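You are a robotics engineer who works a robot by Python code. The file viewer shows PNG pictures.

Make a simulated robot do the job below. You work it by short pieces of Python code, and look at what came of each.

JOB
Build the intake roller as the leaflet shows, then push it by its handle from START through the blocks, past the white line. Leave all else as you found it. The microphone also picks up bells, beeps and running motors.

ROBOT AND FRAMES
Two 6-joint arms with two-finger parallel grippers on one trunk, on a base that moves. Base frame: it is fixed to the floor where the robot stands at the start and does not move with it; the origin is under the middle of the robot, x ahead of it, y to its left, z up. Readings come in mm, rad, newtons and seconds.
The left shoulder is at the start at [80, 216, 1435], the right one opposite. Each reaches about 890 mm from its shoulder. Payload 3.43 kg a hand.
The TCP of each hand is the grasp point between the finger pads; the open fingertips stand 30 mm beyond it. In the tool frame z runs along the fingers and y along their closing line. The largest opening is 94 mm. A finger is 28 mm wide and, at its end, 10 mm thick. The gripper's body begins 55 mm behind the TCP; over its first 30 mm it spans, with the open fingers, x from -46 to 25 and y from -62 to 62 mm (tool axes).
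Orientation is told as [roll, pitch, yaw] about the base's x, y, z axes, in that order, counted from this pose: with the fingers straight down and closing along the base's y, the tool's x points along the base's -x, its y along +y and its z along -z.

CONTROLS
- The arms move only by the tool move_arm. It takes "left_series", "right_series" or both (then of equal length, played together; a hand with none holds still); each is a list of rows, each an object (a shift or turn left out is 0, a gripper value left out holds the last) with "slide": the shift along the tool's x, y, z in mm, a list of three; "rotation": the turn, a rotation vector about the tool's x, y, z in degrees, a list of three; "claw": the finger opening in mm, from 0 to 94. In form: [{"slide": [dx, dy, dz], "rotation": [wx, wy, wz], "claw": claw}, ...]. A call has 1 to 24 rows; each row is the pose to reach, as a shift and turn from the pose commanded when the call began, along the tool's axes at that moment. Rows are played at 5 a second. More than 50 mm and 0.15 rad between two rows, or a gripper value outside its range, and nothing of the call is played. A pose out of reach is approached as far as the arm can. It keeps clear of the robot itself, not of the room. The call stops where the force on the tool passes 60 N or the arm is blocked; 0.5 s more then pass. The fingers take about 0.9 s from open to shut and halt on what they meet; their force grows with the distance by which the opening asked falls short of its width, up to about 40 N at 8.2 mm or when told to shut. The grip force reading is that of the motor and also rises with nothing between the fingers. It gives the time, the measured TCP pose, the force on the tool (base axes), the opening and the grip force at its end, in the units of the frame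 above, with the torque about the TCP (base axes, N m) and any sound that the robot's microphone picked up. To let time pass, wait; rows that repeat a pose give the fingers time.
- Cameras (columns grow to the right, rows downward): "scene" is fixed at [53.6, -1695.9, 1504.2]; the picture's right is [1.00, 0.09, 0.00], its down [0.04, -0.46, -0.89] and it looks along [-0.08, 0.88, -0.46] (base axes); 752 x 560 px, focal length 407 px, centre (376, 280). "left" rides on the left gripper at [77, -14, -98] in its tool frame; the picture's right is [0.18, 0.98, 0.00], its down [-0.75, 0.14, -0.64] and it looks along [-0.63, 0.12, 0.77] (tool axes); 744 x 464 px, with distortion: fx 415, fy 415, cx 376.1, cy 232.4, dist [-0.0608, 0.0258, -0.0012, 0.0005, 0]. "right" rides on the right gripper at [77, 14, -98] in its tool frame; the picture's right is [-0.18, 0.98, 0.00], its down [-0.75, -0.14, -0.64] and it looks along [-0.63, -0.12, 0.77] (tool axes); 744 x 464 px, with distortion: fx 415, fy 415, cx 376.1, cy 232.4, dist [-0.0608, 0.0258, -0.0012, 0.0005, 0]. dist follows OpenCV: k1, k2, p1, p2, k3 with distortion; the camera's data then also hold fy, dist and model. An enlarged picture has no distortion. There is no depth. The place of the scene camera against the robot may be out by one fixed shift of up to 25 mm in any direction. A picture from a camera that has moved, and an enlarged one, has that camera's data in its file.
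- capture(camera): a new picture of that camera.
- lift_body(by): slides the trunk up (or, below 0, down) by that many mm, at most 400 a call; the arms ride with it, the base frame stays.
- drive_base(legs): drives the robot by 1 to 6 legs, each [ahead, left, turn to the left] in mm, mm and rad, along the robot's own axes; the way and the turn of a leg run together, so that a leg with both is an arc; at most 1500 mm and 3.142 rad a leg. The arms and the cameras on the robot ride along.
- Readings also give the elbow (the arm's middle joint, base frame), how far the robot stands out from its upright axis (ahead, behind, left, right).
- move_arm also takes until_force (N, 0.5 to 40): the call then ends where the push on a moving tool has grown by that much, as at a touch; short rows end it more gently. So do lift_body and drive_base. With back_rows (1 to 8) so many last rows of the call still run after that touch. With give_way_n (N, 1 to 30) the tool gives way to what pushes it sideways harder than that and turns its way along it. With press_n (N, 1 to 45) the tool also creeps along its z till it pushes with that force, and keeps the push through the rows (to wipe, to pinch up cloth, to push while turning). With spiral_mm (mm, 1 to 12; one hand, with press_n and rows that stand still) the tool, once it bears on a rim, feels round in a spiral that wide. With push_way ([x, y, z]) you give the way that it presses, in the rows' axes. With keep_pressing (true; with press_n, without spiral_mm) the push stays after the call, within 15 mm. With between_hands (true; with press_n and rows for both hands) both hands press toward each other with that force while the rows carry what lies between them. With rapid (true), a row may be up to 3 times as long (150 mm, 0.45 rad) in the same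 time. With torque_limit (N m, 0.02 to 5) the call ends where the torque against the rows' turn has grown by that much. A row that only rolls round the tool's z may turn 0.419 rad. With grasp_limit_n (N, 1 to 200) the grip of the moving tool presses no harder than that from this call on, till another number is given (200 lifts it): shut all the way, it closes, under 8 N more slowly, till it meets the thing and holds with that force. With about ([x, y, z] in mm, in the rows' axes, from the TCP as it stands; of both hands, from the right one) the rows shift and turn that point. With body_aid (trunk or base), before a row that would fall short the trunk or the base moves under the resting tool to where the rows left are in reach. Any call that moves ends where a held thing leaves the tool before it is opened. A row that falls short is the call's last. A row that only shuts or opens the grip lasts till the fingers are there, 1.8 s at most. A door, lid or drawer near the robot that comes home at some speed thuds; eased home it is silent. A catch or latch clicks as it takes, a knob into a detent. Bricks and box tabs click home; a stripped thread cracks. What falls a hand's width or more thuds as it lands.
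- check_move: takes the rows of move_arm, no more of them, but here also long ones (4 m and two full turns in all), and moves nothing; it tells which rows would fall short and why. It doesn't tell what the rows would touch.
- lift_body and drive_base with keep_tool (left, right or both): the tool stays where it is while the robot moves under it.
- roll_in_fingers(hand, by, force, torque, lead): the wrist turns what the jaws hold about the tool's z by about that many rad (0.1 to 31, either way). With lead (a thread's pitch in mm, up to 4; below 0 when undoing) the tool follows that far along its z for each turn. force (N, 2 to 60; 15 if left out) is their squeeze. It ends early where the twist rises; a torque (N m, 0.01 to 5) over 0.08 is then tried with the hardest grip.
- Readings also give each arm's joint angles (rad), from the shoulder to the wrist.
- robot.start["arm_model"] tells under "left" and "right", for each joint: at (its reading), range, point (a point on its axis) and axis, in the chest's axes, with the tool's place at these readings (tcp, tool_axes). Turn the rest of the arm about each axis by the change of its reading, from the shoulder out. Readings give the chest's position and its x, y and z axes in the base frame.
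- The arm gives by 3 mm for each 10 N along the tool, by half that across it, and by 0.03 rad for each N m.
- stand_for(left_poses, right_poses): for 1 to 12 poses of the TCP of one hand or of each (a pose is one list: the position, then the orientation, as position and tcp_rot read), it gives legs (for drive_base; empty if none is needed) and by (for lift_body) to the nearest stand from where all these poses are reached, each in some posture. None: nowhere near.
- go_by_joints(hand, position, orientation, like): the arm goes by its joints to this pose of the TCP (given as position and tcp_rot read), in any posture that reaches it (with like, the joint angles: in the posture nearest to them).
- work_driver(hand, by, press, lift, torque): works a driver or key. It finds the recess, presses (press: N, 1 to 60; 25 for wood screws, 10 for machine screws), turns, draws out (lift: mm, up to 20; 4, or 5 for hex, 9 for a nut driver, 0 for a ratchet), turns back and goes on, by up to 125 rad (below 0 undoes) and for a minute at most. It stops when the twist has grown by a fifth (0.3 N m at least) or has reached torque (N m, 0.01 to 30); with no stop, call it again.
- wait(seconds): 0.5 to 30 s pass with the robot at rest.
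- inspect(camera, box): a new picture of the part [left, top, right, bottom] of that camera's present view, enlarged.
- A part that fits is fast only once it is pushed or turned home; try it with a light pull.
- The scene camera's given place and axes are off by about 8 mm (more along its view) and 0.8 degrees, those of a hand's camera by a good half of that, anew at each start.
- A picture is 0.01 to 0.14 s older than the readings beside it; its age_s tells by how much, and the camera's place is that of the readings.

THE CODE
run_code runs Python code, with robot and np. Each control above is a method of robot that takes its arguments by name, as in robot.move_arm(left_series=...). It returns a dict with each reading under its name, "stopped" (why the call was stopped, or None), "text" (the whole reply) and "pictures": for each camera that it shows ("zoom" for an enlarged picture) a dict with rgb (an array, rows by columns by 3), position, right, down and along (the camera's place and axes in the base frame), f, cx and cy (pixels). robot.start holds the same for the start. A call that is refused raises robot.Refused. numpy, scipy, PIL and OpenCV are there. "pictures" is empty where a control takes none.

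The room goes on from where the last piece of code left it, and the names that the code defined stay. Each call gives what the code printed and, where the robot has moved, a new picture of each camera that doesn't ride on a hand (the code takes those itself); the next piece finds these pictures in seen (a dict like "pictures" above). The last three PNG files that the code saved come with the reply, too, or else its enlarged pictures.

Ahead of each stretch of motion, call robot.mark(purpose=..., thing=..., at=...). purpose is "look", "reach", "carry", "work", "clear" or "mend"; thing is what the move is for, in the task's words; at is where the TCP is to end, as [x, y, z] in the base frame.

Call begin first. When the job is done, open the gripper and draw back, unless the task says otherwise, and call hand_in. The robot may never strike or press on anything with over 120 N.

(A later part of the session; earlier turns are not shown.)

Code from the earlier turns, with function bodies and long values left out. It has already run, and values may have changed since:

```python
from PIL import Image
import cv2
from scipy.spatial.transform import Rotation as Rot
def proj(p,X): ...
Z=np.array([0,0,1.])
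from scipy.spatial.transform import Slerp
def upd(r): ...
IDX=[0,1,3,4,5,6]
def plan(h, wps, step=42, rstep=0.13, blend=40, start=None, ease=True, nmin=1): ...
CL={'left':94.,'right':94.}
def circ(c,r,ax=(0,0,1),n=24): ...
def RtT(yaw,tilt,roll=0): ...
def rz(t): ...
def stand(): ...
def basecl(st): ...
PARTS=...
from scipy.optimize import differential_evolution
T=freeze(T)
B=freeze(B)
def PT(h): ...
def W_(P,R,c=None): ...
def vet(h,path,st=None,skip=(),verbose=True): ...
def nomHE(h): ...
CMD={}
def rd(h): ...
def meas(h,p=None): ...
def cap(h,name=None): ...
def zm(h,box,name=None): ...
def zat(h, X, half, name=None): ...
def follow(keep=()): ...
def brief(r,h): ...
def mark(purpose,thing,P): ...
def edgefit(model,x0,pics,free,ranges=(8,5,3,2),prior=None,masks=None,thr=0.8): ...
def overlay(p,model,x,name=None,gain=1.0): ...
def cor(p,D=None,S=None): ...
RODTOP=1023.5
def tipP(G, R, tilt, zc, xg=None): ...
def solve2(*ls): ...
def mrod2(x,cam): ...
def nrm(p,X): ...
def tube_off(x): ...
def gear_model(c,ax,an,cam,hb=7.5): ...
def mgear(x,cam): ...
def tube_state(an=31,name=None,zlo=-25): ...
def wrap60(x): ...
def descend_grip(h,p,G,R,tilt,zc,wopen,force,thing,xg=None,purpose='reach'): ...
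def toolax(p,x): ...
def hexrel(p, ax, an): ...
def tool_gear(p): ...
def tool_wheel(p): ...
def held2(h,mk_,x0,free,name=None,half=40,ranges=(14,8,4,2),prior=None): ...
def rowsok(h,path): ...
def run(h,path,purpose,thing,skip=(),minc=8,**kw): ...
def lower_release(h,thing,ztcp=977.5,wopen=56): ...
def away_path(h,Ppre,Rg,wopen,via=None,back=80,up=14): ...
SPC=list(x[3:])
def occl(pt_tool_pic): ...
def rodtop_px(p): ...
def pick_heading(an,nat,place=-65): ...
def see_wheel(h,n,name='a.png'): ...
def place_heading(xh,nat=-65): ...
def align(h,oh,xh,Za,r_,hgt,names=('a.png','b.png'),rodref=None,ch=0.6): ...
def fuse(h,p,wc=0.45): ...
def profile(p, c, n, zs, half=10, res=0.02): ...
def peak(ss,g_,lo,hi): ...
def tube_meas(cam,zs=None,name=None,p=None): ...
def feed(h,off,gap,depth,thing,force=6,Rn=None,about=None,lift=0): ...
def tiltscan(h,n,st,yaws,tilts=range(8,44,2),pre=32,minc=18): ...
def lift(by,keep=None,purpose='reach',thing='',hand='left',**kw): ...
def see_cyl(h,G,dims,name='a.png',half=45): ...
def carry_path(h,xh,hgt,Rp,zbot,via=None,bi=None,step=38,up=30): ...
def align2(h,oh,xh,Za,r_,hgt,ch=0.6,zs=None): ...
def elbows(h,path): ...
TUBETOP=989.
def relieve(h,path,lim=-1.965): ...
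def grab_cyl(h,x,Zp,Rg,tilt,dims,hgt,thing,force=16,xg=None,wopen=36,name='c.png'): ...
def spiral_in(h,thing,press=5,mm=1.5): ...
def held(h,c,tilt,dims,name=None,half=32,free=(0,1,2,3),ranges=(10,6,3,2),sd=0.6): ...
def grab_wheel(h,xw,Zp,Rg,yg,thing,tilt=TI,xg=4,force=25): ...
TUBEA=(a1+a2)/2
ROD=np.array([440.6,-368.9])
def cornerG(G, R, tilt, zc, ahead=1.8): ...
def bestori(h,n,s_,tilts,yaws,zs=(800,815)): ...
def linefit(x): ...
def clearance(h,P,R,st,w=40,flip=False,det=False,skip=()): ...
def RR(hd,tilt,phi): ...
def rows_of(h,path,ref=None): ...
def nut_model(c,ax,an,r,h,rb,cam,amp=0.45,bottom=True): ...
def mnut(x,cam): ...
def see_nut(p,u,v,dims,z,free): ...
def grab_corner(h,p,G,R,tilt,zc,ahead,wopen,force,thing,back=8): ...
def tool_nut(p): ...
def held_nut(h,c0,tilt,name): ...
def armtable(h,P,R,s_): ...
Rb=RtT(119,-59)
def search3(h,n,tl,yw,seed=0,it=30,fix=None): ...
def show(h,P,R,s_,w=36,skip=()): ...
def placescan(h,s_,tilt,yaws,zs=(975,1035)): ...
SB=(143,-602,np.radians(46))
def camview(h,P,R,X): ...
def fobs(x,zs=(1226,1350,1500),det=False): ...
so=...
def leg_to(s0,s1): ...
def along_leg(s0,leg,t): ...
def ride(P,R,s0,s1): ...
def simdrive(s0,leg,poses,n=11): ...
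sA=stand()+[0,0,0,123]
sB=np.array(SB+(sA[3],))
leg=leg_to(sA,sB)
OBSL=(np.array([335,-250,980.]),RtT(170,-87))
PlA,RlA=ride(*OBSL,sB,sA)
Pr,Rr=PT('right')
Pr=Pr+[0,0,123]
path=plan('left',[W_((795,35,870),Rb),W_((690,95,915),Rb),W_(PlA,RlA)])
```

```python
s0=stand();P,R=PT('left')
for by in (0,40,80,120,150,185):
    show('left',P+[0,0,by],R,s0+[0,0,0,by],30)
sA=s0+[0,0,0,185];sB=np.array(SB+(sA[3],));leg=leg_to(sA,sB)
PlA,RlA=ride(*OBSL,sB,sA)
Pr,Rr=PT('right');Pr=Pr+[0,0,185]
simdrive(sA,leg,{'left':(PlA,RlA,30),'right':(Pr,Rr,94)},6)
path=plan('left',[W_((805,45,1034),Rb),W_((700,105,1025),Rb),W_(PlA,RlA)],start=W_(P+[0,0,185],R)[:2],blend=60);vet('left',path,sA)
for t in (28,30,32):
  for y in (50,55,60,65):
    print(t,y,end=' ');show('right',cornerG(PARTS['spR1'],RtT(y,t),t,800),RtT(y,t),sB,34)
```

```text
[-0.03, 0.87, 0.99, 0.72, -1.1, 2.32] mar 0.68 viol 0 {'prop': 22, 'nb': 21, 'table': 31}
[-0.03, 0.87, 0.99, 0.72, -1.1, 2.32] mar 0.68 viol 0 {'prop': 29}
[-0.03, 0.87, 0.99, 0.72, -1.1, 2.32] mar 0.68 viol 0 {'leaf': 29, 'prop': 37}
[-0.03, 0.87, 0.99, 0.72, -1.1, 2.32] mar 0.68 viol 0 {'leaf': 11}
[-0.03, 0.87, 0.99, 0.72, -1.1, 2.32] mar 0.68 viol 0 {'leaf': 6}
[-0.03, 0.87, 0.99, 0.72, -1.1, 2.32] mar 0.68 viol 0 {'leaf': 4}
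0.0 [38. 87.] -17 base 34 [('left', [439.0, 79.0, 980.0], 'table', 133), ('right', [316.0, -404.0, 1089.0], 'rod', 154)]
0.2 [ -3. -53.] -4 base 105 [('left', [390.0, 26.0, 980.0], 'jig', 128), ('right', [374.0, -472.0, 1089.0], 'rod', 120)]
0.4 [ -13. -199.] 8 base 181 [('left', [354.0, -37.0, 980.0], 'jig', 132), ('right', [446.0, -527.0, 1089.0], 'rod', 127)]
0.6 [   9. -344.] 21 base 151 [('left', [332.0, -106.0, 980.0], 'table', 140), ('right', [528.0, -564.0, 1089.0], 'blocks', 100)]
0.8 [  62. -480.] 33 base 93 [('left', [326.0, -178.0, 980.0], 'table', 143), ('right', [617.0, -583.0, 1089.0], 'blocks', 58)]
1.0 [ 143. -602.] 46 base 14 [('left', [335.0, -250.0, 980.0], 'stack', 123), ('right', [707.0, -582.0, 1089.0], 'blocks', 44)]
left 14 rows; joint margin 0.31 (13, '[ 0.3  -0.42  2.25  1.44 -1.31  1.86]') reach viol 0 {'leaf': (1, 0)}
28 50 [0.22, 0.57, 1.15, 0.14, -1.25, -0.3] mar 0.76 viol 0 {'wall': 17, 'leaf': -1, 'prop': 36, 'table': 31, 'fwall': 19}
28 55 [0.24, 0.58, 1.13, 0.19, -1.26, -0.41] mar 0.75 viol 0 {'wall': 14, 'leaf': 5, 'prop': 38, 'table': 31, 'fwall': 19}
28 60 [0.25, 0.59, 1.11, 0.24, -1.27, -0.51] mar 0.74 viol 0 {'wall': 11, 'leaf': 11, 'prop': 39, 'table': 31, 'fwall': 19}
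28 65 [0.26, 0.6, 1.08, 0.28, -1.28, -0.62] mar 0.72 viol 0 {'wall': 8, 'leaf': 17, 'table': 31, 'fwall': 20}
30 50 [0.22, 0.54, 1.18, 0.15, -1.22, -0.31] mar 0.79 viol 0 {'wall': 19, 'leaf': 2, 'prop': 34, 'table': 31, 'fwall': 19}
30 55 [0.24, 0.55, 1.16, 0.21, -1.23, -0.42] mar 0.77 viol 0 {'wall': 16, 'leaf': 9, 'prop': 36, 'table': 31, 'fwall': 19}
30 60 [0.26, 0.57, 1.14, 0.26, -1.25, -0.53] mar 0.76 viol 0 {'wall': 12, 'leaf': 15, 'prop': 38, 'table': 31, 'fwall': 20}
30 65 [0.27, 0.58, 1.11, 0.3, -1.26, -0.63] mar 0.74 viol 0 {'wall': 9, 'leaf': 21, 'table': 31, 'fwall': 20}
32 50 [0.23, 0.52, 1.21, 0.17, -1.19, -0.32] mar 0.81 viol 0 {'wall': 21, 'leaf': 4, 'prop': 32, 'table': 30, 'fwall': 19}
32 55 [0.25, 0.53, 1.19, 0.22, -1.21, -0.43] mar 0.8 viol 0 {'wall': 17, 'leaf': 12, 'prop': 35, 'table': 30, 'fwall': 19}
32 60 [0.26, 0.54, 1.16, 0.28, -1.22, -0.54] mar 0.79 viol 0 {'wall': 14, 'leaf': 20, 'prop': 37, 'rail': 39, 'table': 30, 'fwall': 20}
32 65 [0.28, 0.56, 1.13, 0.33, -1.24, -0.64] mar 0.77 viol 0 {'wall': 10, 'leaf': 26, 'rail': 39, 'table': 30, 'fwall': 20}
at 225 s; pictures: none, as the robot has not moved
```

```python
r=lift(121,'left','carry','second brown bushing')
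CMD['left']=meas('left');CMD['right']=meas('right')
print(PT('left')[0],PT('right')[0])
sN=stand();by2=1290-sN[3]
sA=sN+[0,0,0,by2];sB=np.array(SB+(sA[3],));PlA,RlA=ride(*OBSL,sB,sA)
path=plan('left',[W_((795,35,872),Rb),W_((690,97,915),Rb),W_(PlA-[0,0,by2],RlA)],blend=60)
run('left',path,'carry','second brown bushing',minc=12)
p=cap('left','a.png')
```

```text
kept left [-0.5 -0.1 -1.4]
left t 227.0 stop None | meas [847.  -73.6 848.4] meas-cmd [-0.5 -0.1 -1.4] [-0.1 -0.1  0.3] F [ 0.  -0.3 -0.2] w 22.1 gf 11.6
stand [  37.5   88.4   -0.3 1227.7]
[847.  -73.6 848.4] [ 315.  -404.  1024.1]
left 14 rows; joint margin 0.31 (13, '[ 0.3  -0.42  2.26  1.44 -1.31  1.86]') reach viol 0 {'prop': (29, 0), 'table': (17, 7)}
left t 230.2 stop None | meas [439.5  81.  917.9] meas-cmd [1.1 1.1 0.2] [ 0.2  0.  -0.1] F [ 0.2  0.1 -0.8] w 22.1 gf 11.9
at 230 s; pictures: scene, a.png
```

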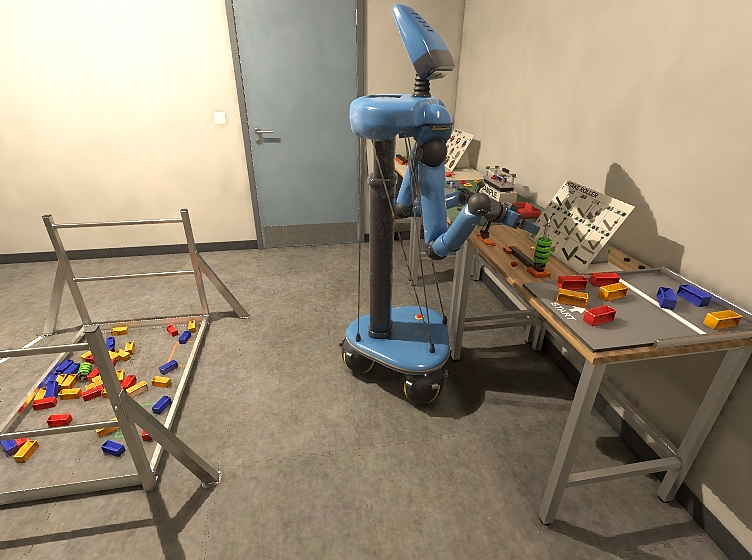

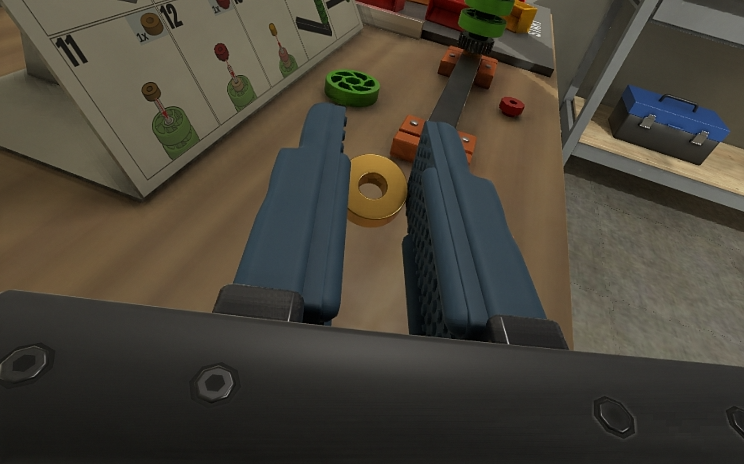

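```python
r=lift(by2,None,'reach','black spacer',hand='right')
s0=stand();sB=np.array(SB+(s0[3],));leg=leg_to(s0,sB);print(leg)
Pr2,_=ride(*PT('right'),s0,sB)
mark('reach','black spacer',B(*Pr2))
r=upd(robot.drive_base(legs=[leg]));follow();brief(r,'right');brief(r,'left');s=stand();print(s,np.degrees(s[2]),basecl(s))
p=cap('left','a.png');p=cap('right','b.png')
```

```text
right t 231.5 stop None | meas [ 315.5 -403.5 1085.5] meas-cmd [ 0.6  0.5 -1. ] [ 0.   0.  -0.1] F [0.1 0.4 0.2] w 94.0 gf 0.1
stand [  38.2   88.3   -0.3 1288.4]
[-77.65756188594573, -730.0286616378421, 1.0925307808587923]
right t 240.6 stop stopped in leg 1: the robot was blocked (the scanner: something stands in the base's way); the commanded pose is now the measured one | meas [ 693.5 -600.7 1086.8] meas-cmd [-0.4  1.2 -0.9] [-0. -0. -0.] F [-1.3 -0.2 -0.5] w 94.0 gf 0.0
  > stops so far: 1
  > stopped in leg 1: the robot was blocked (the scanner: something stands in the base's way); the commanded pose is now the measured one
left t 240.6 stop stopped in leg 1: the robot was blocked (the scanner: something stands in the base's way); the commanded pose is now the measured one | meas [ 335.7 -251.4  980.2] meas-cmd [-0.   2.4 -0.9] [ 0.1  0.2 -0. ] F [-0.4  0.3  0.6] w 22.1 gf 11.5
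  > stops so far: 1
  > stopped in leg 1: the robot was blocked (the scanner: something stands in the base's way); the commanded pose is now the measured one
[ 129.3 -596.7    0.8 1289.6] 43.53267679728058 26.637004955676673
at 241 s; pictures: scene, a.png, b.png
```

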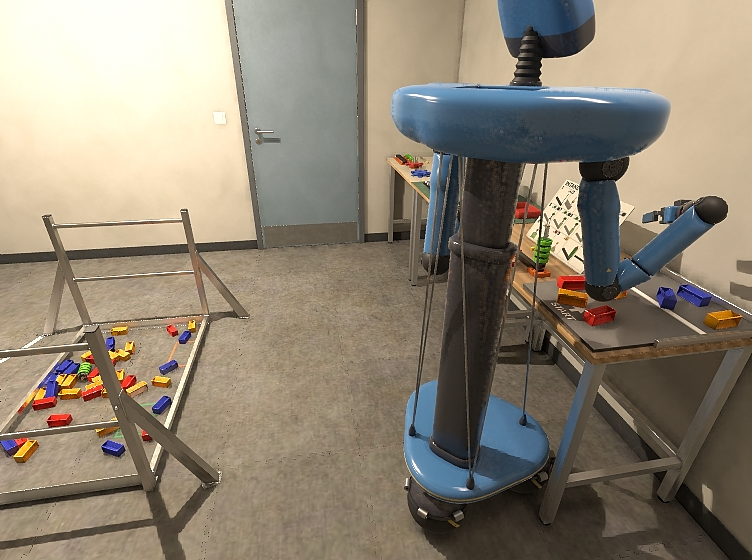

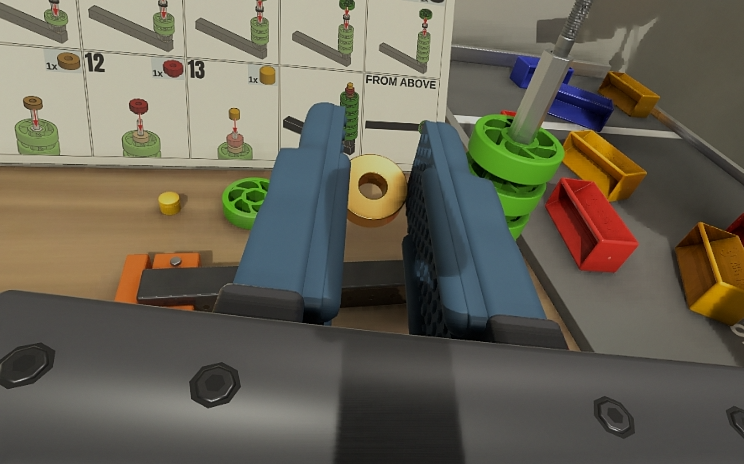

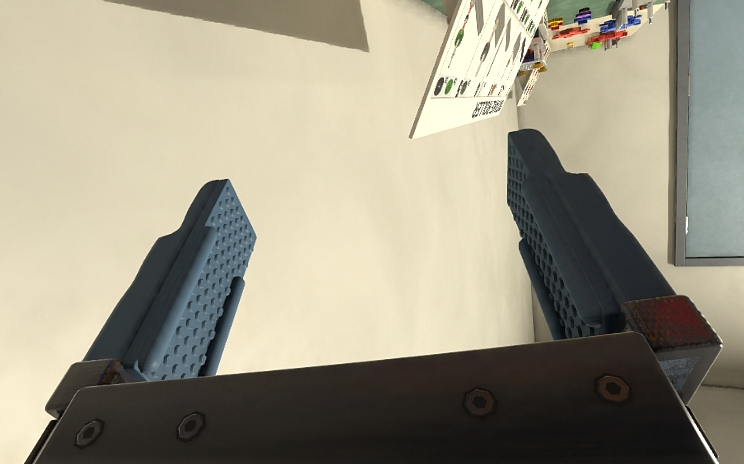

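```python
CMD['left']=meas('left');CMD['right']=meas('right')
sN=stand()
for z in (1200,1245,1290,1330,1370,1410,1450,1500):
    s_=(sN[0],sN[1],sN[2],z)
    print(z,'place18',placescan('right',s_,18,range(-20,160,5)),'place30',placescan('right',s_,30,range(-20,160,5)),'place-56',placescan('right',s_,-56,range(-200,-20,5)),'| pick',
      bestori('right','spR2',s_,range(10,32,2),range(-10,70,5)),bestori('right','spR1',s_,range(20,33,2),range(30,90,3)),bestori('right','wF',s_,range(-62,-48,3),range(-110,-60,5)),bestori('right','wA',s_,range(12,32,2),range(30,110,10)))
p=zm('scene',[470,380,620,540],'a.png')
print(tube_meas('left',name='b.png'))
```

```text
1200 place18 None place30 None place-56 None | pick (14, 'rail', 16, 20) (16, 'blocks', 32, 57) (23, 'prop', -56, -90) (-17, 'stack', 20, 80)
1245 place18 None place30 None place-56 None | pick (14, 'rail', 16, 20) (14, 'wall', 32, 60) (22, 'prop', -59, -90) (10, 'stack', 24, 100)
1290 place18 None place30 None place-56 (-155, -60) | pick (14, 'rail', 16, 25) (14, 'wall', 32, 60) (16, 'prop', -59, -95) (18, 'leaf', 30, 90)
1330 place18 None place30 None place-56 (-160, -55) | pick (14, 'rail', 18, 30) (12, 'leaf', 32, 60) (0, 'leaf', -59, -105) (19, 'leaf', 24, 90)
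1370 place18 None place30 None place-56 (-165, -50) | pick (14, 'rail', 18, 30) (12, 'wall', 32, 63) (-99,) (19, 'leaf', 24, 90)
1410 place18 None place30 (35, 105) place-56 (-170, -45) | pick (13, 'rail', 20, 35) (-7, 'leaf', 32, 51) (-99,) (19, 'leaf', 24, 90)
1450 place18 (55, 90) place30 (20, 125) place-56 (-175, -40) | pick (11, 'rail', 28, 25) (-99,) (-99,) (19, 'leaf', 24, 90)
1500 place18 (10, 135) place30 (0, 145) place-56 (-185, -30) | pick (-99,) (-99,) (-99,) (22, 'rod', 22, 80)
left tube centre 0.46 width 17.92 edge 3.4 angle 26.5 [(np.float64(-10.42), 5), (np.float64(-10.16), 6), (np.float64(-9.74), 6), (np.float64(-9.38), 6), (np.float64(-8.96), 225), (np.float64(-8.5), 97), (np.float64(-8.22), 14), (np.float64(-7.92), 10), (np.float64(-7.68), 12), (np.float64(-7.36), 9), (np.float64(-6.84), 15), (np.float64(-6.32), 574), (np.float64(-5.34), 6), (np.float64(-4.92), 8), (np.float64(-4.68), 147), (np.float64(-4.42), 133), (np.float64(3.0), 15), (np.float64(3.4), 81), (np.float64(3.7), 4), (np.float64(8.96), 609), (np.float64(9.34), 9)]
(array([0.6, 0.8]), np.float64(0.45999999999977703), np.float64(26.497639948990738))
at 241 s; pictures: a.png, b.png
```

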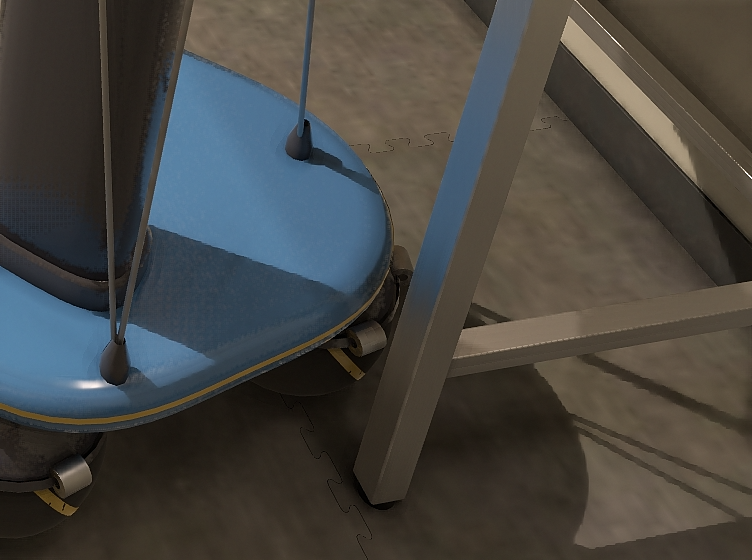

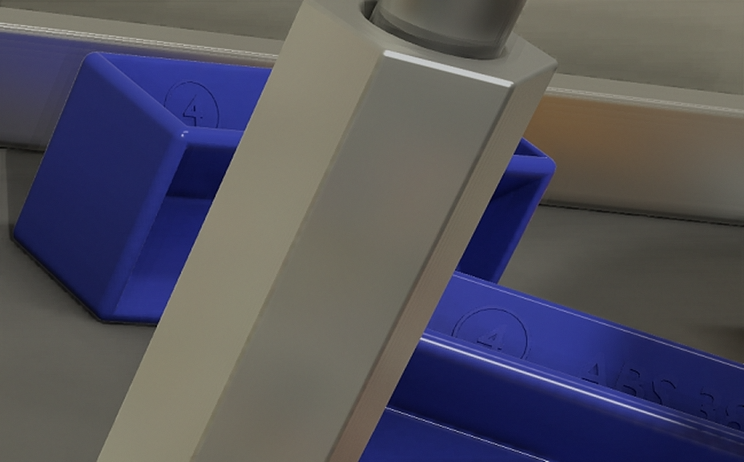

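```python
Rg=RtT(60,31);Ppre=tipP(PARTS['spR1'],Rg,31,830,6.5)-np.array([4,8,0]);print(Ppre)
show('right',Ppre,Rg,stand(),36)
CL['right']=94
for via in [[(825,-530,985),(858,-430,900)],[(815,-530,975),(855,-420,885)],[(835,-520,975),(860,-420,890)]]:
    path=plan('right',[W_(via[0],RtT(62,42),60),W_(via[1],RtT(58,33),36),W_(Ppre,Rg,36)],blend=50);vet('right',path)
```

```text
[ 865.1 -332.8  862.8]
[0.24, 0.59, 1.19, 0.27, -1.31, -0.53] mar 0.7 viol 0 {'wall': 18, 'leaf': 14, 'fwall': 24}
right 12 rows; joint margin 0.15 (0, '[ 0.96  0.16  2.34  1.15 -1.86 -0.66]') reach viol 0 {'wall': (18, 11), 'leaf': (14, 11), 'prop': (43, 11), 'blocks': (44, 0), 'fwall': (22, 11)}
right 12 rows; joint margin 0.15 (0, '[ 0.96  0.16  2.34  1.15 -1.86 -0.67]') reach viol 0 {'wall': (18, 11), 'leaf': (14, 11), 'prop': (43, 11), 'blocks': (43, 0), 'fwall': (22, 11)}
right 12 rows; joint margin 0.15 (0, '[ 0.96  0.16  2.34  1.15 -1.86 -0.67]') reach viol 0 {'wall': (18, 11), 'leaf': (14, 11), 'prop': (43, 11), 'blocks': (44, 0), 'fwall': (22, 11)}
at 241 s; pictures: none, as the robot has not moved
```

```python
pr=zat('right',B(745,-413,1065),30,'a.png');ps=zat('scene',B(745,-413,1065),60,'b.png')
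print(proj(cor(pr),B(745,-413,1065)),proj(cor(ps),B(745,-413,1065)))
```

```text
[368.9 235.6] [371.  280.7]
at 241 s; pictures: a.png, b.png
```

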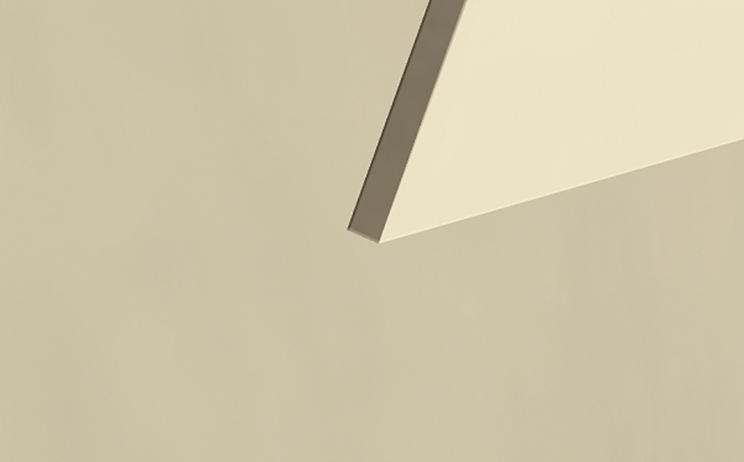

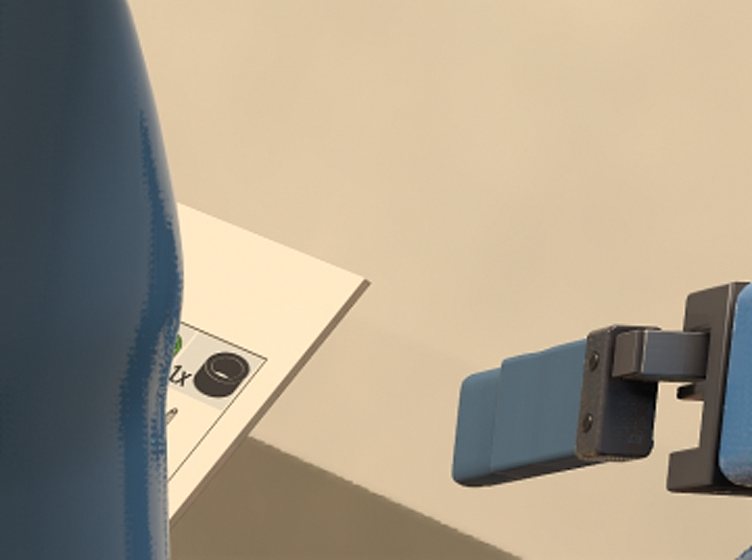

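```python
Ppre=np.array([860,-343,864.])
path=plan('right',[W_((825,-530,985),RtT(62,42),60),W_((856,-430,898),RtT(60,33),36),W_(Ppre,Rg,36)],blend=50)
run('right',path,'reach','black spacer',minc=12)
p=cap('right','b.png')
xs,Zp=see_cyl('right',PARTS['spR1'],SPC,'a.png')
```

```text
right 11 rows; joint margin 0.15 (0, '[ 0.96  0.16  2.33  1.14 -1.86 -0.67]') reach viol 0 {'wall': (23, 10), 'leaf': (19, 10), 'prop': (44, 10), 'blocks': (44, 0), 'fwall': (27, 10)}
right t 243.3 stop None | meas [ 860.1 -345.2  864.8] meas-cmd [ 0.1 -2.2  0.8] [ 0.1 -0.1  0.2] F [-0.8 -0.2  0.6] w 36.8 gf 0.0
  > stops so far: 1
[872.31, -319.13, 809.21, 11.88, 8.3, 8.71] err 0.41 bias [ 0.1  1.1 -0.2]
at 243 s; pictures: scene, b.png, a.png
```

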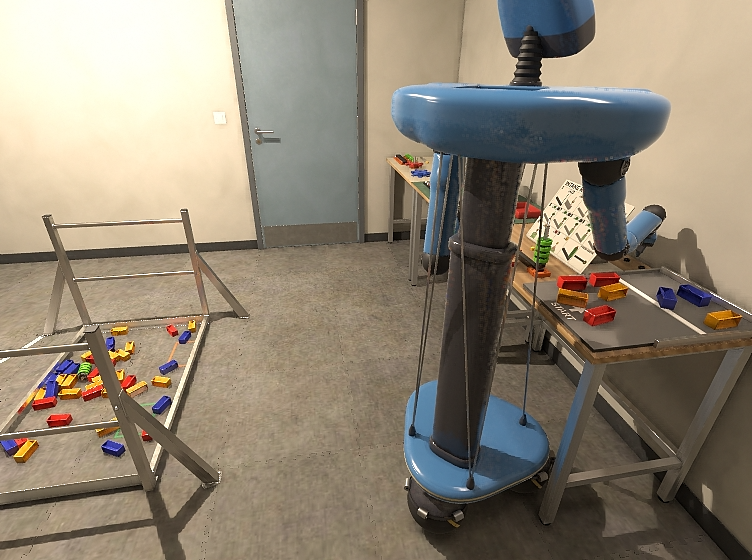

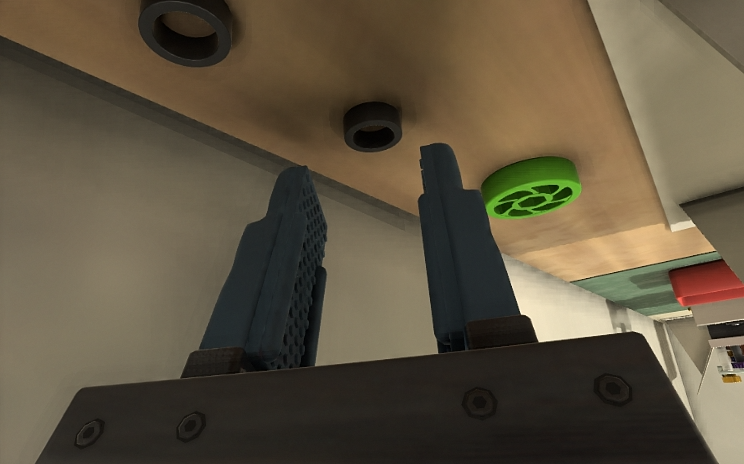

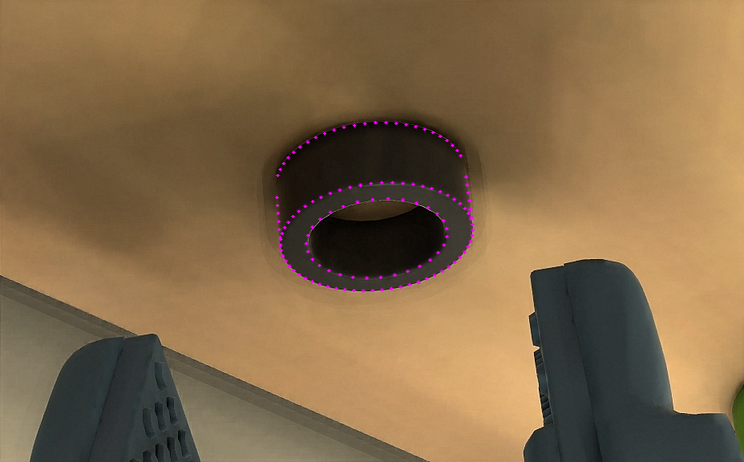

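```python
def fingerdots(p,w,name):
    q=cor(p);im=p['rgb'].copy()
    for sg in(1,-1):
        for pt in [(13.7,sg*w/2,30),(-13.7,sg*w/2,30),(13.7,sg*w/2,20),(13.7,sg*(w/2+10),20)]:
            uv=proj(q,p['P']+p['R']@np.array(pt));cv2.circle(im,(int(round(uv[0])),int(round(uv[1]))),3,(255,0,255),-1)
    Image.fromarray(im).save(name)
P,R=CMD['right'];pf=zat('right',P+R@np.array([5,0,28]),36);fingerdots(pf,36.8,'a.png')
xs2,_=see_cyl('right',PARTS['spR2'],SPC,'b.png')
xw_,_=see_wheel('right','wF','c.png')
```

```text
[875.84, -396.82, 809.02, 11.88, 8.3, 8.71] err 0.39 bias [ 0.1  1.1 -0.2]
[846.87, -206.75, 814.81, 0.94, 27.03, 21.89, 11.38, 7.4, 14.69] hex 53.6 err 0.49
at 243 s; pictures: a.png, b.png, c.png
```

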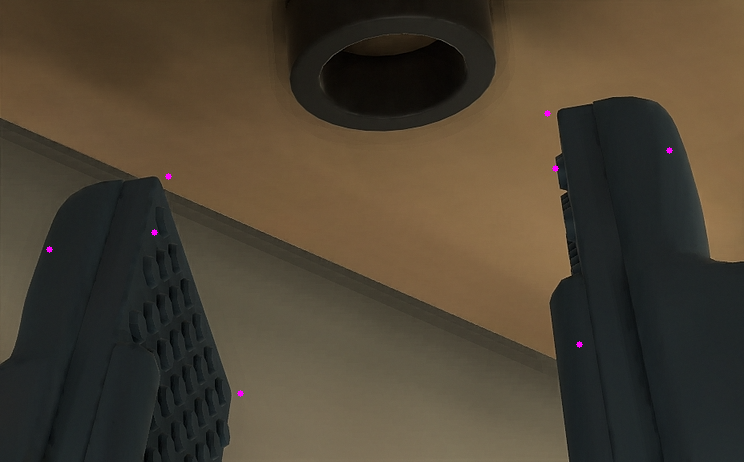

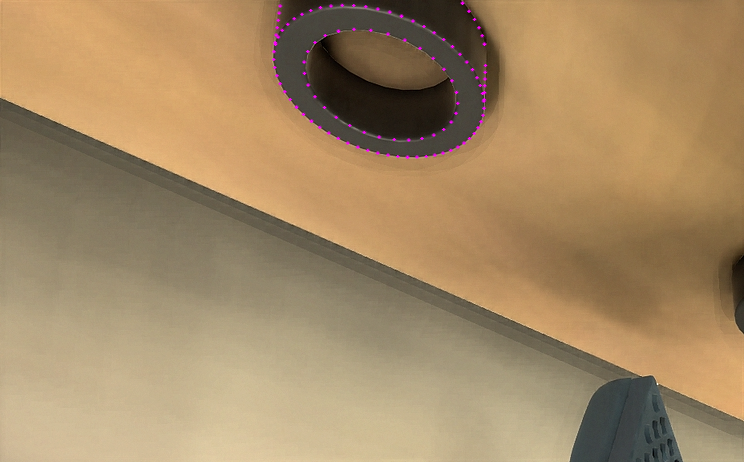

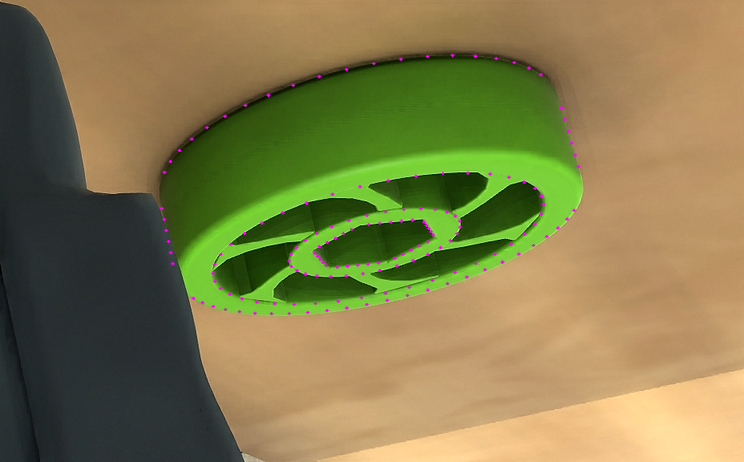

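```python
PARTS['spR2']=(875.8,-396.8,36);PARTS['spR1']=(872.3,-319.1,36)
show('right',tipP(xs[:2],Rg,31,800.5,6.5),Rg,stand(),36)
xh,Za=grab_cyl('right',xs,Zp,Rg,31,SPC,8.3,'black spacer',force=16,xg=6.5,wopen=36,name='a.png')
p=cap('right','b.png')
```

```text
[0.23, 0.6, 1.07, 0.28, -1.21, -0.55] mar 0.8 viol 0 {'wall': 15, 'leaf': 18, 'prop': 37, 'table': 31, 'fwall': 21}
right t 245.9 stop None | meas [ 868.7 -325.1  833.4] meas-cmd [ 0.2 -0.3 -0.1] [ 0.  -0.   0.2] F [-0.3  0.7  4.2] w 23.0 gf 15.1
  > stops so far: 1
in tool [8.18, 0.36, 22.31] lean [32.1, 0.0] err 0.84
at 246 s; pictures: scene, a.png, b.png
```

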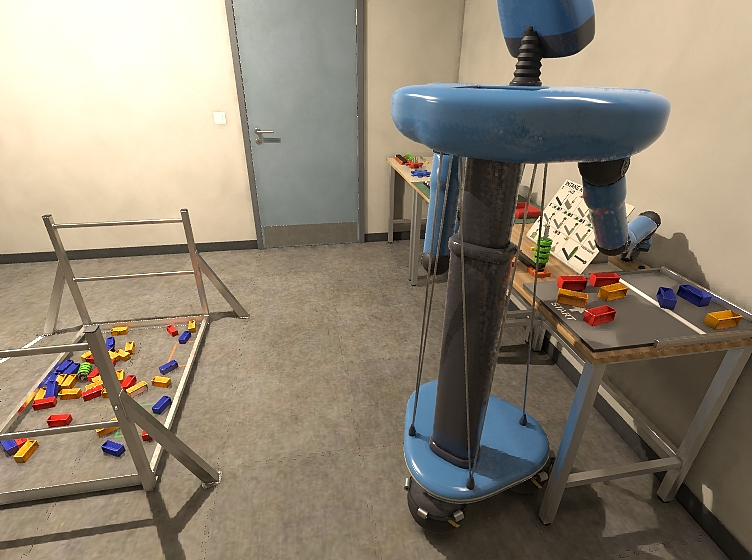

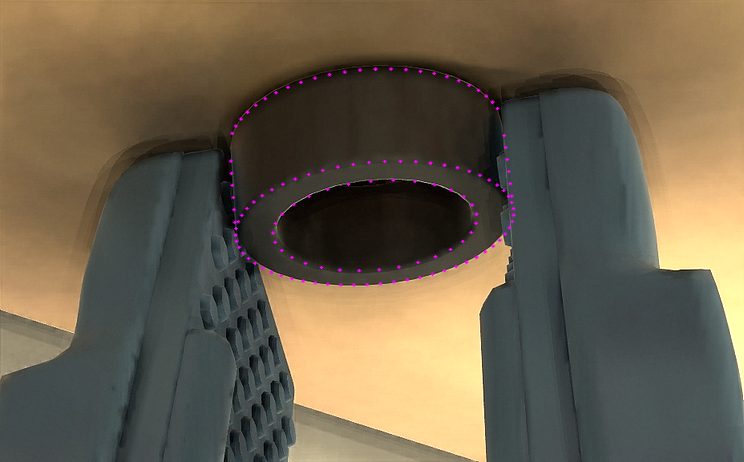

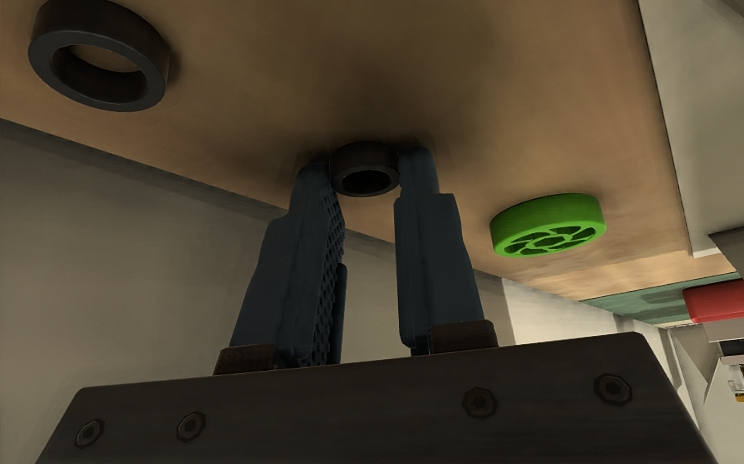

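```python
P,R=PT('right')
path=plan('right',[W_(P+[-3,-6,26],R),W_((850,-400,878),R),W_((790,-485,880),R)],blend=40)
run('right',path,'carry','black spacer',minc=12)
Pn,Rn=PT('right');sN=stand()
for by in (50,100,150,205): show('right',Pn+[0,0,by],Rn,sN+[0,0,0,by],24)
r=lift(205,'left','carry','black spacer',hand='right')
CMD['left']=meas('left')
xh,Za=held('right',xh[:3],31,SPC,'a.png')
p=cap('left','b.png')
```

```text
right 7 rows; joint margin 0.39 (6, '[ 0.47  0.23  1.8   0.36 -1.62 -0.66]') reach viol 0 {'wall': (17, 0), 'leaf': (15, 0), 'prop': (40, 0), 'blocks': (43, 6), 'fwall': (38, 0)}
right t 247.7 stop None | meas [ 789.3 -484.4  879.8] meas-cmd [-0.7  0.6 -0.2] [ 0.1 -0.   0.2] F [ 0.7  0.3 -0.5] w 23.2 gf 15.2
  > stops so far: 1
[0.47, 0.23, 1.81, 0.36, -1.62, -0.66] mar 0.38 viol 0 {}
[0.47, 0.23, 1.81, 0.36, -1.62, -0.66] mar 0.38 viol 0 {}
[0.47, 0.23, 1.81, 0.36, -1.62, -0.66] mar 0.38 viol 0 {}
[0.47, 0.23, 1.81, 0.36, -1.62, -0.66] mar 0.38 viol 0 {}
kept left [-1.3  0.2 -2. ]
right t 251.2 stop None | meas [ 789.3 -484.1 1083.4] meas-cmd [-0.7  0.9 -1.6] [ 0.1 -0.   0.2] F [-0.7 -0.5  0. ] w 23.2 gf 15.3
  > stops so far: 1
stand [ 128.2 -596.9    0.8 1492.8]
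in tool [8.27, 0.36, 22.04] lean [32.5, 0.0] err 0.8
at 251 s; pictures: scene, a.png, b.png
```

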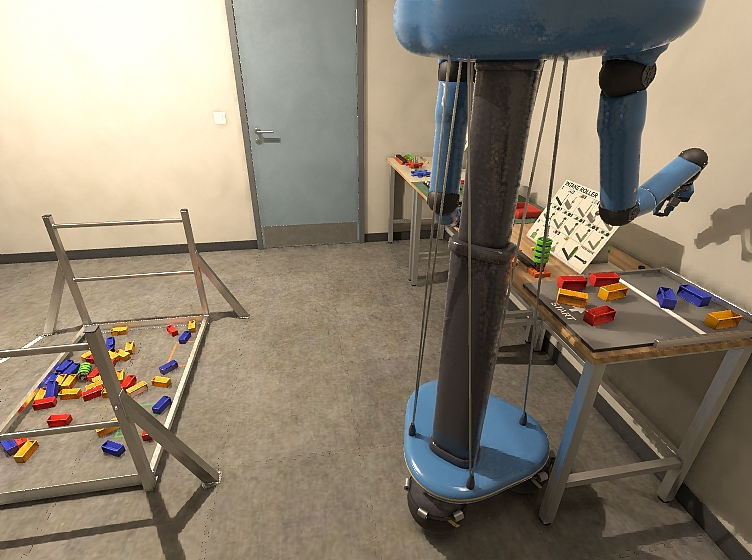

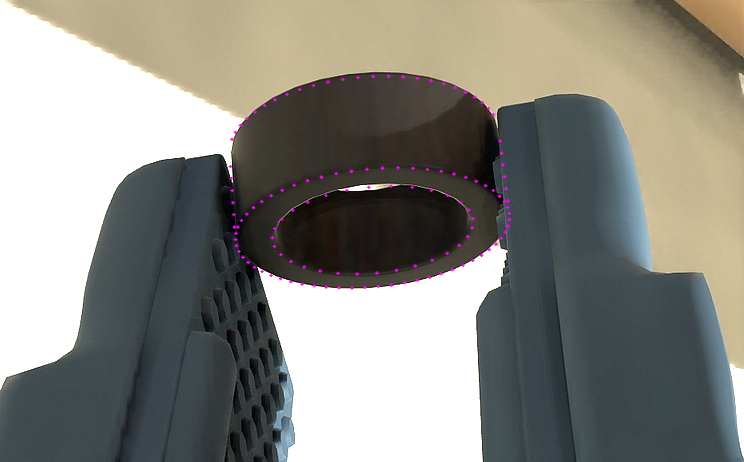

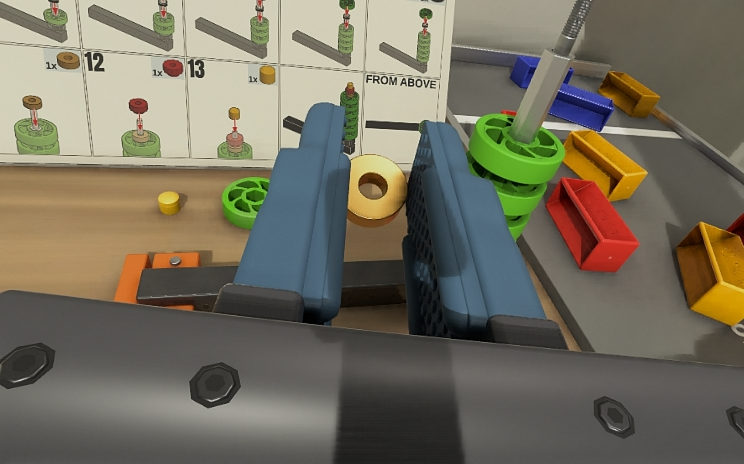

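```python
xh,Za=held('right',xh[:3],32,SPC,'c.png',free=(0,1,2,3,4),sd=1.5)
def carry_hover(h,xh,hgt,Rp,via=None,gap=8,up=0,step=40,bi=(0,0,0)):
    P,R=PT(h);Pt=np.r_[ROD,RODTOP+gap+hgt]-Rp@xh[:3]+np.array(bi)
    last=np.array(via[-1],float) if via else P;dirn=(last-Pt)[:2];dirn/=np.linalg.norm(dirn);sl=Slerp([0,1],Rot.from_matrix(np.array([R,Rp])));n=len(via or [])
    wps=([W_(P+np.array([0,0,up]),R)] if up else [])+[W_(np.array(v,float),sl((i+1)/(n+1)).as_matrix()) for i,v in enumerate(via or [])]+[W_(Pt+np.r_[dirn*60,10],Rp),W_(Pt,Rp)]
    return relieve(h,plan(h,wps,blend=45,step=step))
Rp=RtT(58,32)
path=carry_hover('right',xh,8.3,Rp,via=[(640,-480,1083)])
run('right',path,'carry','black spacer',skip=('rod',),minc=15)
xh,Za=held('right',xh[:3],32,SPC,'c.png',free=(0,1,2,3,4),sd=1.5)
Zt=zat('right',B(*ROD,RODTOP-6),40,'a.png');p=cap('left','b.png')
```

```text
in tool [8.35, 0.38, 22.01] lean [32.0, -0.6] err 0.62
right 11 rows; joint margin 0.22 (7, '[-0.23 -0.3   2.34  0.01 -1.49 -0.02]') reach viol 0 {}
right t 253.7 stop None | meas [ 436.4 -373.9 1063.3] meas-cmd [-2.1 -0.9  0.4] [ 0.2 -0.1 -0. ] F [ 0.2  0.5 -0.8] w 23.2 gf 15.3
  > stops so far: 1
in tool [8.44, 0.42, 21.91] lean [32.6, -1.0] err 0.88
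at 254 s; pictures: scene, c.png, a.png, b.png
```

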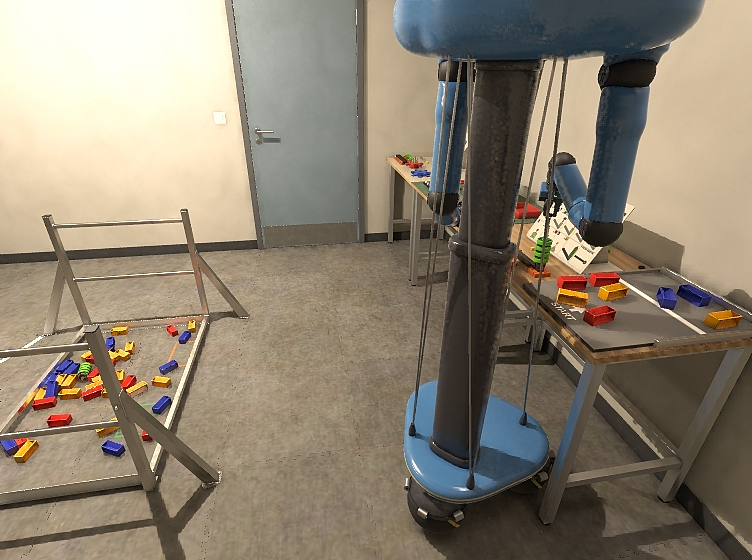

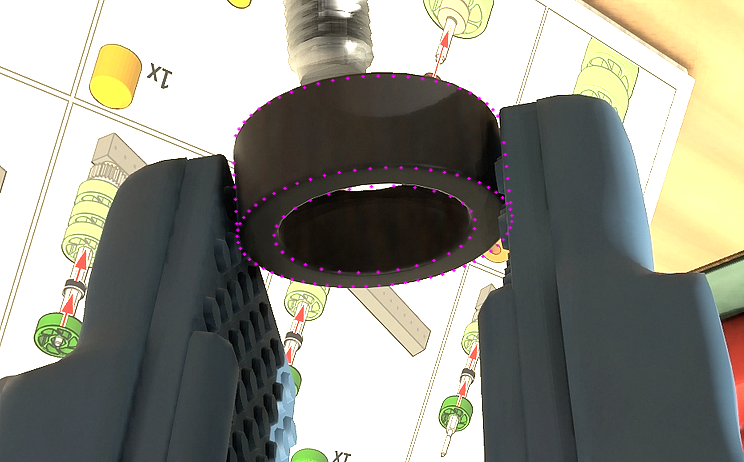

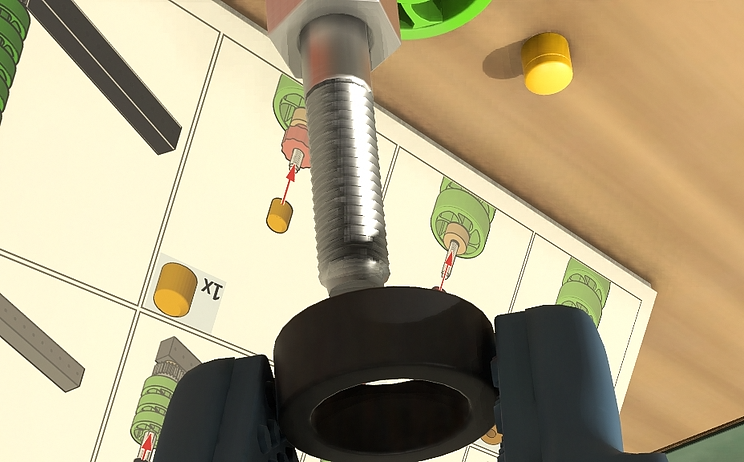

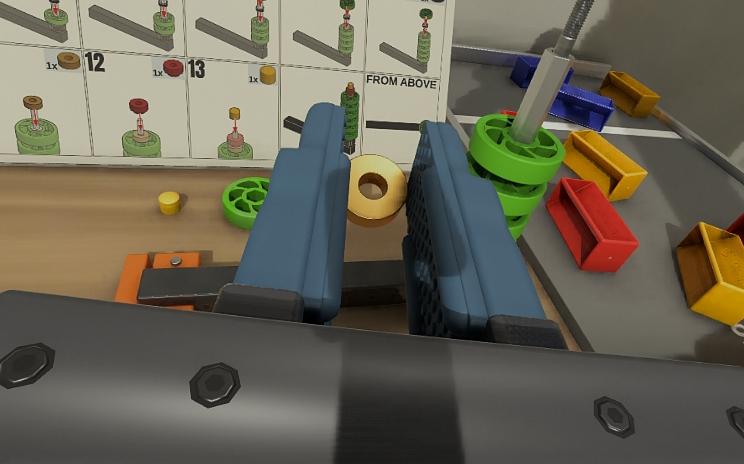

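```python
def mtubetop(x,cam):
    # hex top outline + two near vertical edges; x=(u,v,z,angle)
    Ps=[];Ts=[];c=B(x[0],x[1],x[2]);w=cam-c;w[2]=0;w/=np.linalg.norm(w)
    for k in range(6):
        an=x[3]+k*np.pi/3;n=B(np.cos(an),np.sin(an),0);t=np.cross(Z,n)
        for s in np.linspace(-3,3,5):
            Ps.append(c+n*7+t*s);Ts.append(t)
    return np.array(Ps),np.array(Ts)
Zt=zat('right',B(*ROD,1000),26);q=cor(Zt)
im=Zt['rgb'].copy()
Pm,_=mtubetop(np.r_[ROD,TUBETOP,np.radians(37)],q['position'])
for u,v in proj(q,Pm): cv2.circle(im,(int(u),int(v)),2,(255,0,255),-1)
for z in(989,997,1005,1015):
    for u,v in proj(q,circ(B(*ROD,z),4,n=16)): cv2.circle(im,(int(u),int(v)),1,(0,255,255),-1)
Image.fromarray(im).save('a.png')
n1=nrm(Zt,ROD);ss,g_,col=profile(Zt,B(*ROD,0),B(*n1,0),np.linspace(992,1012,30))
from scipy.signal import find_peaks
print([(round(ss[i],2),round(g_[i])) for i in find_peaks(g_,height=40,distance=15)[0]],n1)
print('part centre',T(Za['P']+Za['R']@xh[:3]),T(Zt['P']+Zt['R']@xh[:3]))
```

```text
[(np.float64(-8.38), 110), (np.float64(-7.98), 42), (np.float64(-7.4), 47), (np.float64(-5.46), 93), (np.float64(-1.52), 46), (np.float64(-1.1), 61), (np.float64(-0.8), 83), (np.float64(-0.42), 99), (np.float64(1.5), 74), (np.float64(2.3), 260)] [-0.8  0.6]
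part centre [ 439.2 -369.2 1040. ] [ 439.2 -369.2 1040. ]
at 254 s; pictures: a.png
```

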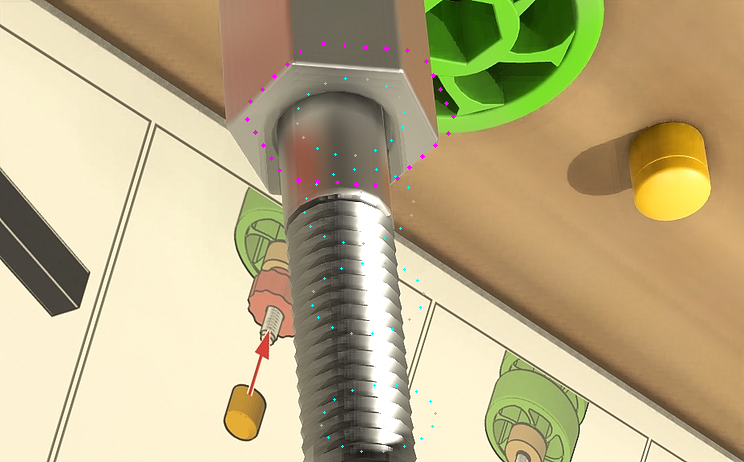

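```python
def mtube(x,cam,dz=(2,12),top=True):
    # near top edges and the visible vertical edges of the hex tube; x=(u,v,z,angle)
    Ps=[];Ts=[];c=B(x[0],x[1],x[2]);w=cam-c;w[2]=0;w/=np.linalg.norm(w)
    w0=T(w);a0=np.arctan2(w0[1],w0[0]);ans=[np.radians(TUBEA)+k*np.pi/3 for k in range(6)]
    vis=[np.cos(an-a0)>0.12 for an in ans];da=x[3]-np.radians(TUBEA)
    for k,an in enumerate(ans):
        an=an+da;n=B(np.cos(an),np.sin(an),0);t=np.cross(Z,n)
        if top and np.cos(ans[k]-a0)>0.3:
            for s in np.linspace(-3,3,8): Ps.append(c+n*6.9+t*s);Ts.append(t)
        if vis[k] or vis[(k+1)%6]:
            e=B(np.cos(an+np.pi/6),np.sin(an+np.pi/6),0)*7.98
            for z in np.linspace(*dz,8): Ps.append(c+e-Z*z);Ts.append(Z)
    return np.array(Ps),np.array(Ts)
def see_tube(h,x0,free=(0,1,3),name=None,top=True,dz=(2,12),ranges=(10,6,3,2),half=24):
    p=zat(h,B(x0[0],x0[1],x0[2]-4),half);m=lambda x,cam:mtube(x,cam,dz,top)
    x,e=edgefit(m,np.array(x0,float),[p],free,ranges=ranges)
    print(h,'tube',np.round(x[:3],2).tolist(),'angle',round(np.degrees(x[3]),1),'err',round(e,2))
    if name: overlay(p,m,x,name,1.6)
    return x,p
xtR,ptR=see_tube('right',(443.2,-368,989,np.radians(37)),name='a.png')
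xtL,ptL=see_tube('left',(443.2,-368,989,np.radians(37)),free=(0,1,2,3),name='b.png',ranges=(16,10,6,3,2))
nL=nrm(ptL,ROD);nR=nrm(ptR,ROD);print('two-camera',solve2((nL,nL@xtL[:2]),(nR,nR@xtR[:2])))
```

```text
right tube [442.57, -368.72, 989.0] angle 38.2 err 0.44
Traceback (most recent call last):
  File "code148", line 21, in <module>
    xtL,ptL=see_tube('left',(443.2,-368,989,np.radians(37)),free=(0,1,2,3),name='b.png',ranges=(16,10,6,3,2))
            ~~~~~~~~^^^^^^^^^^^^^^^^^^^^^^^^^^^^^^^^^^^^^^^^^^^^^^^^^^^^^^^^^^^^^^^^^^^^^^^^^^^^^^^^^^^^^^^^^
  File "code148", line 16, in see_tube
    x,e=edgefit(m,np.array(x0,float),[p],free,ranges=ranges)
        ~~~~~~~^^^^^^^^^^^^^^^^^^^^^^^^^^^^^^^^^^^^^^^^^^^^^
  File "code33", line 45, in edgefit
    so=least_squares(f,x[free],loss='cauchy',f_scale=max(.7,k/4),diff_step=None,x_scale='jac');x[free]=so.x
  File "code33", line 42, in f
    for q,tg_,nv,w in data: r.append(((proj(q,model(z,q['position'])[0])-tg_)*nv).sum(1)*w)
                                       ~~~~~~~~~~~~~~~~~~~~~~~~~~~~~~~~~^~~~
ValueError: operands could not be broadcast together with shapes (56,2) (48,2)
at 254 s; pictures: a.png
```

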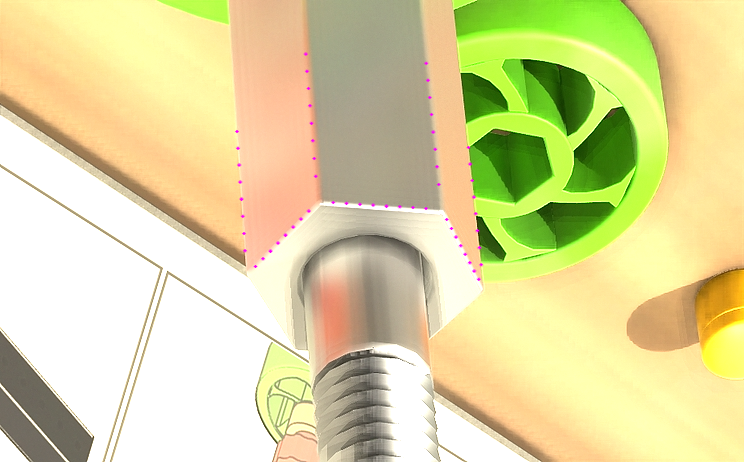

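```python
def mtube(x,cam,dz=(2,12),top=True):
    Ps=[];Ts=[];c=B(x[0],x[1],x[2]);w0=T(cam)[:2]-ROD;a0=np.arctan2(w0[1],w0[0]);ans=[np.radians(TUBEA)+k*np.pi/3 for k in range(6)]
    vis=[np.cos(an-a0)>0.12 for an in ans];da=x[3]-np.radians(TUBEA)
    for k,an in enumerate(ans):
        an=an+da;n=B(np.cos(an),np.sin(an),0);t=np.cross(Z,n)
        if top and np.cos(ans[k]-a0)>0.2:
            for s in np.linspace(-3,3,8): Ps.append(c+n*6.9+t*s);Ts.append(t)
        if vis[k] or vis[(k+1)%6]:
            e=B(np.cos(an+np.pi/6),np.sin(an+np.pi/6),0)*7.98
            for z in np.linspace(*dz,8): Ps.append(c+e-Z*z);Ts.append(Z)
    return np.array(Ps),np.array(Ts)
xtL,ptL=see_tube('left',(442.6,-368.7,989,np.radians(38)),free=(0,1,2,3),name='b.png',ranges=(16,10,6,3,2))
nL=nrm(ptL,ROD);nR=nrm(ptR,ROD);print('two-camera',solve2((nL,nL@xtL[:2]),(nR,nR@xtR[:2])))
```

```text
left tube [442.09, -368.8, 989.03] angle 35.8 err 0.2
two-camera [ 442.3 -369. ]
at 254 s; pictures: b.png
```

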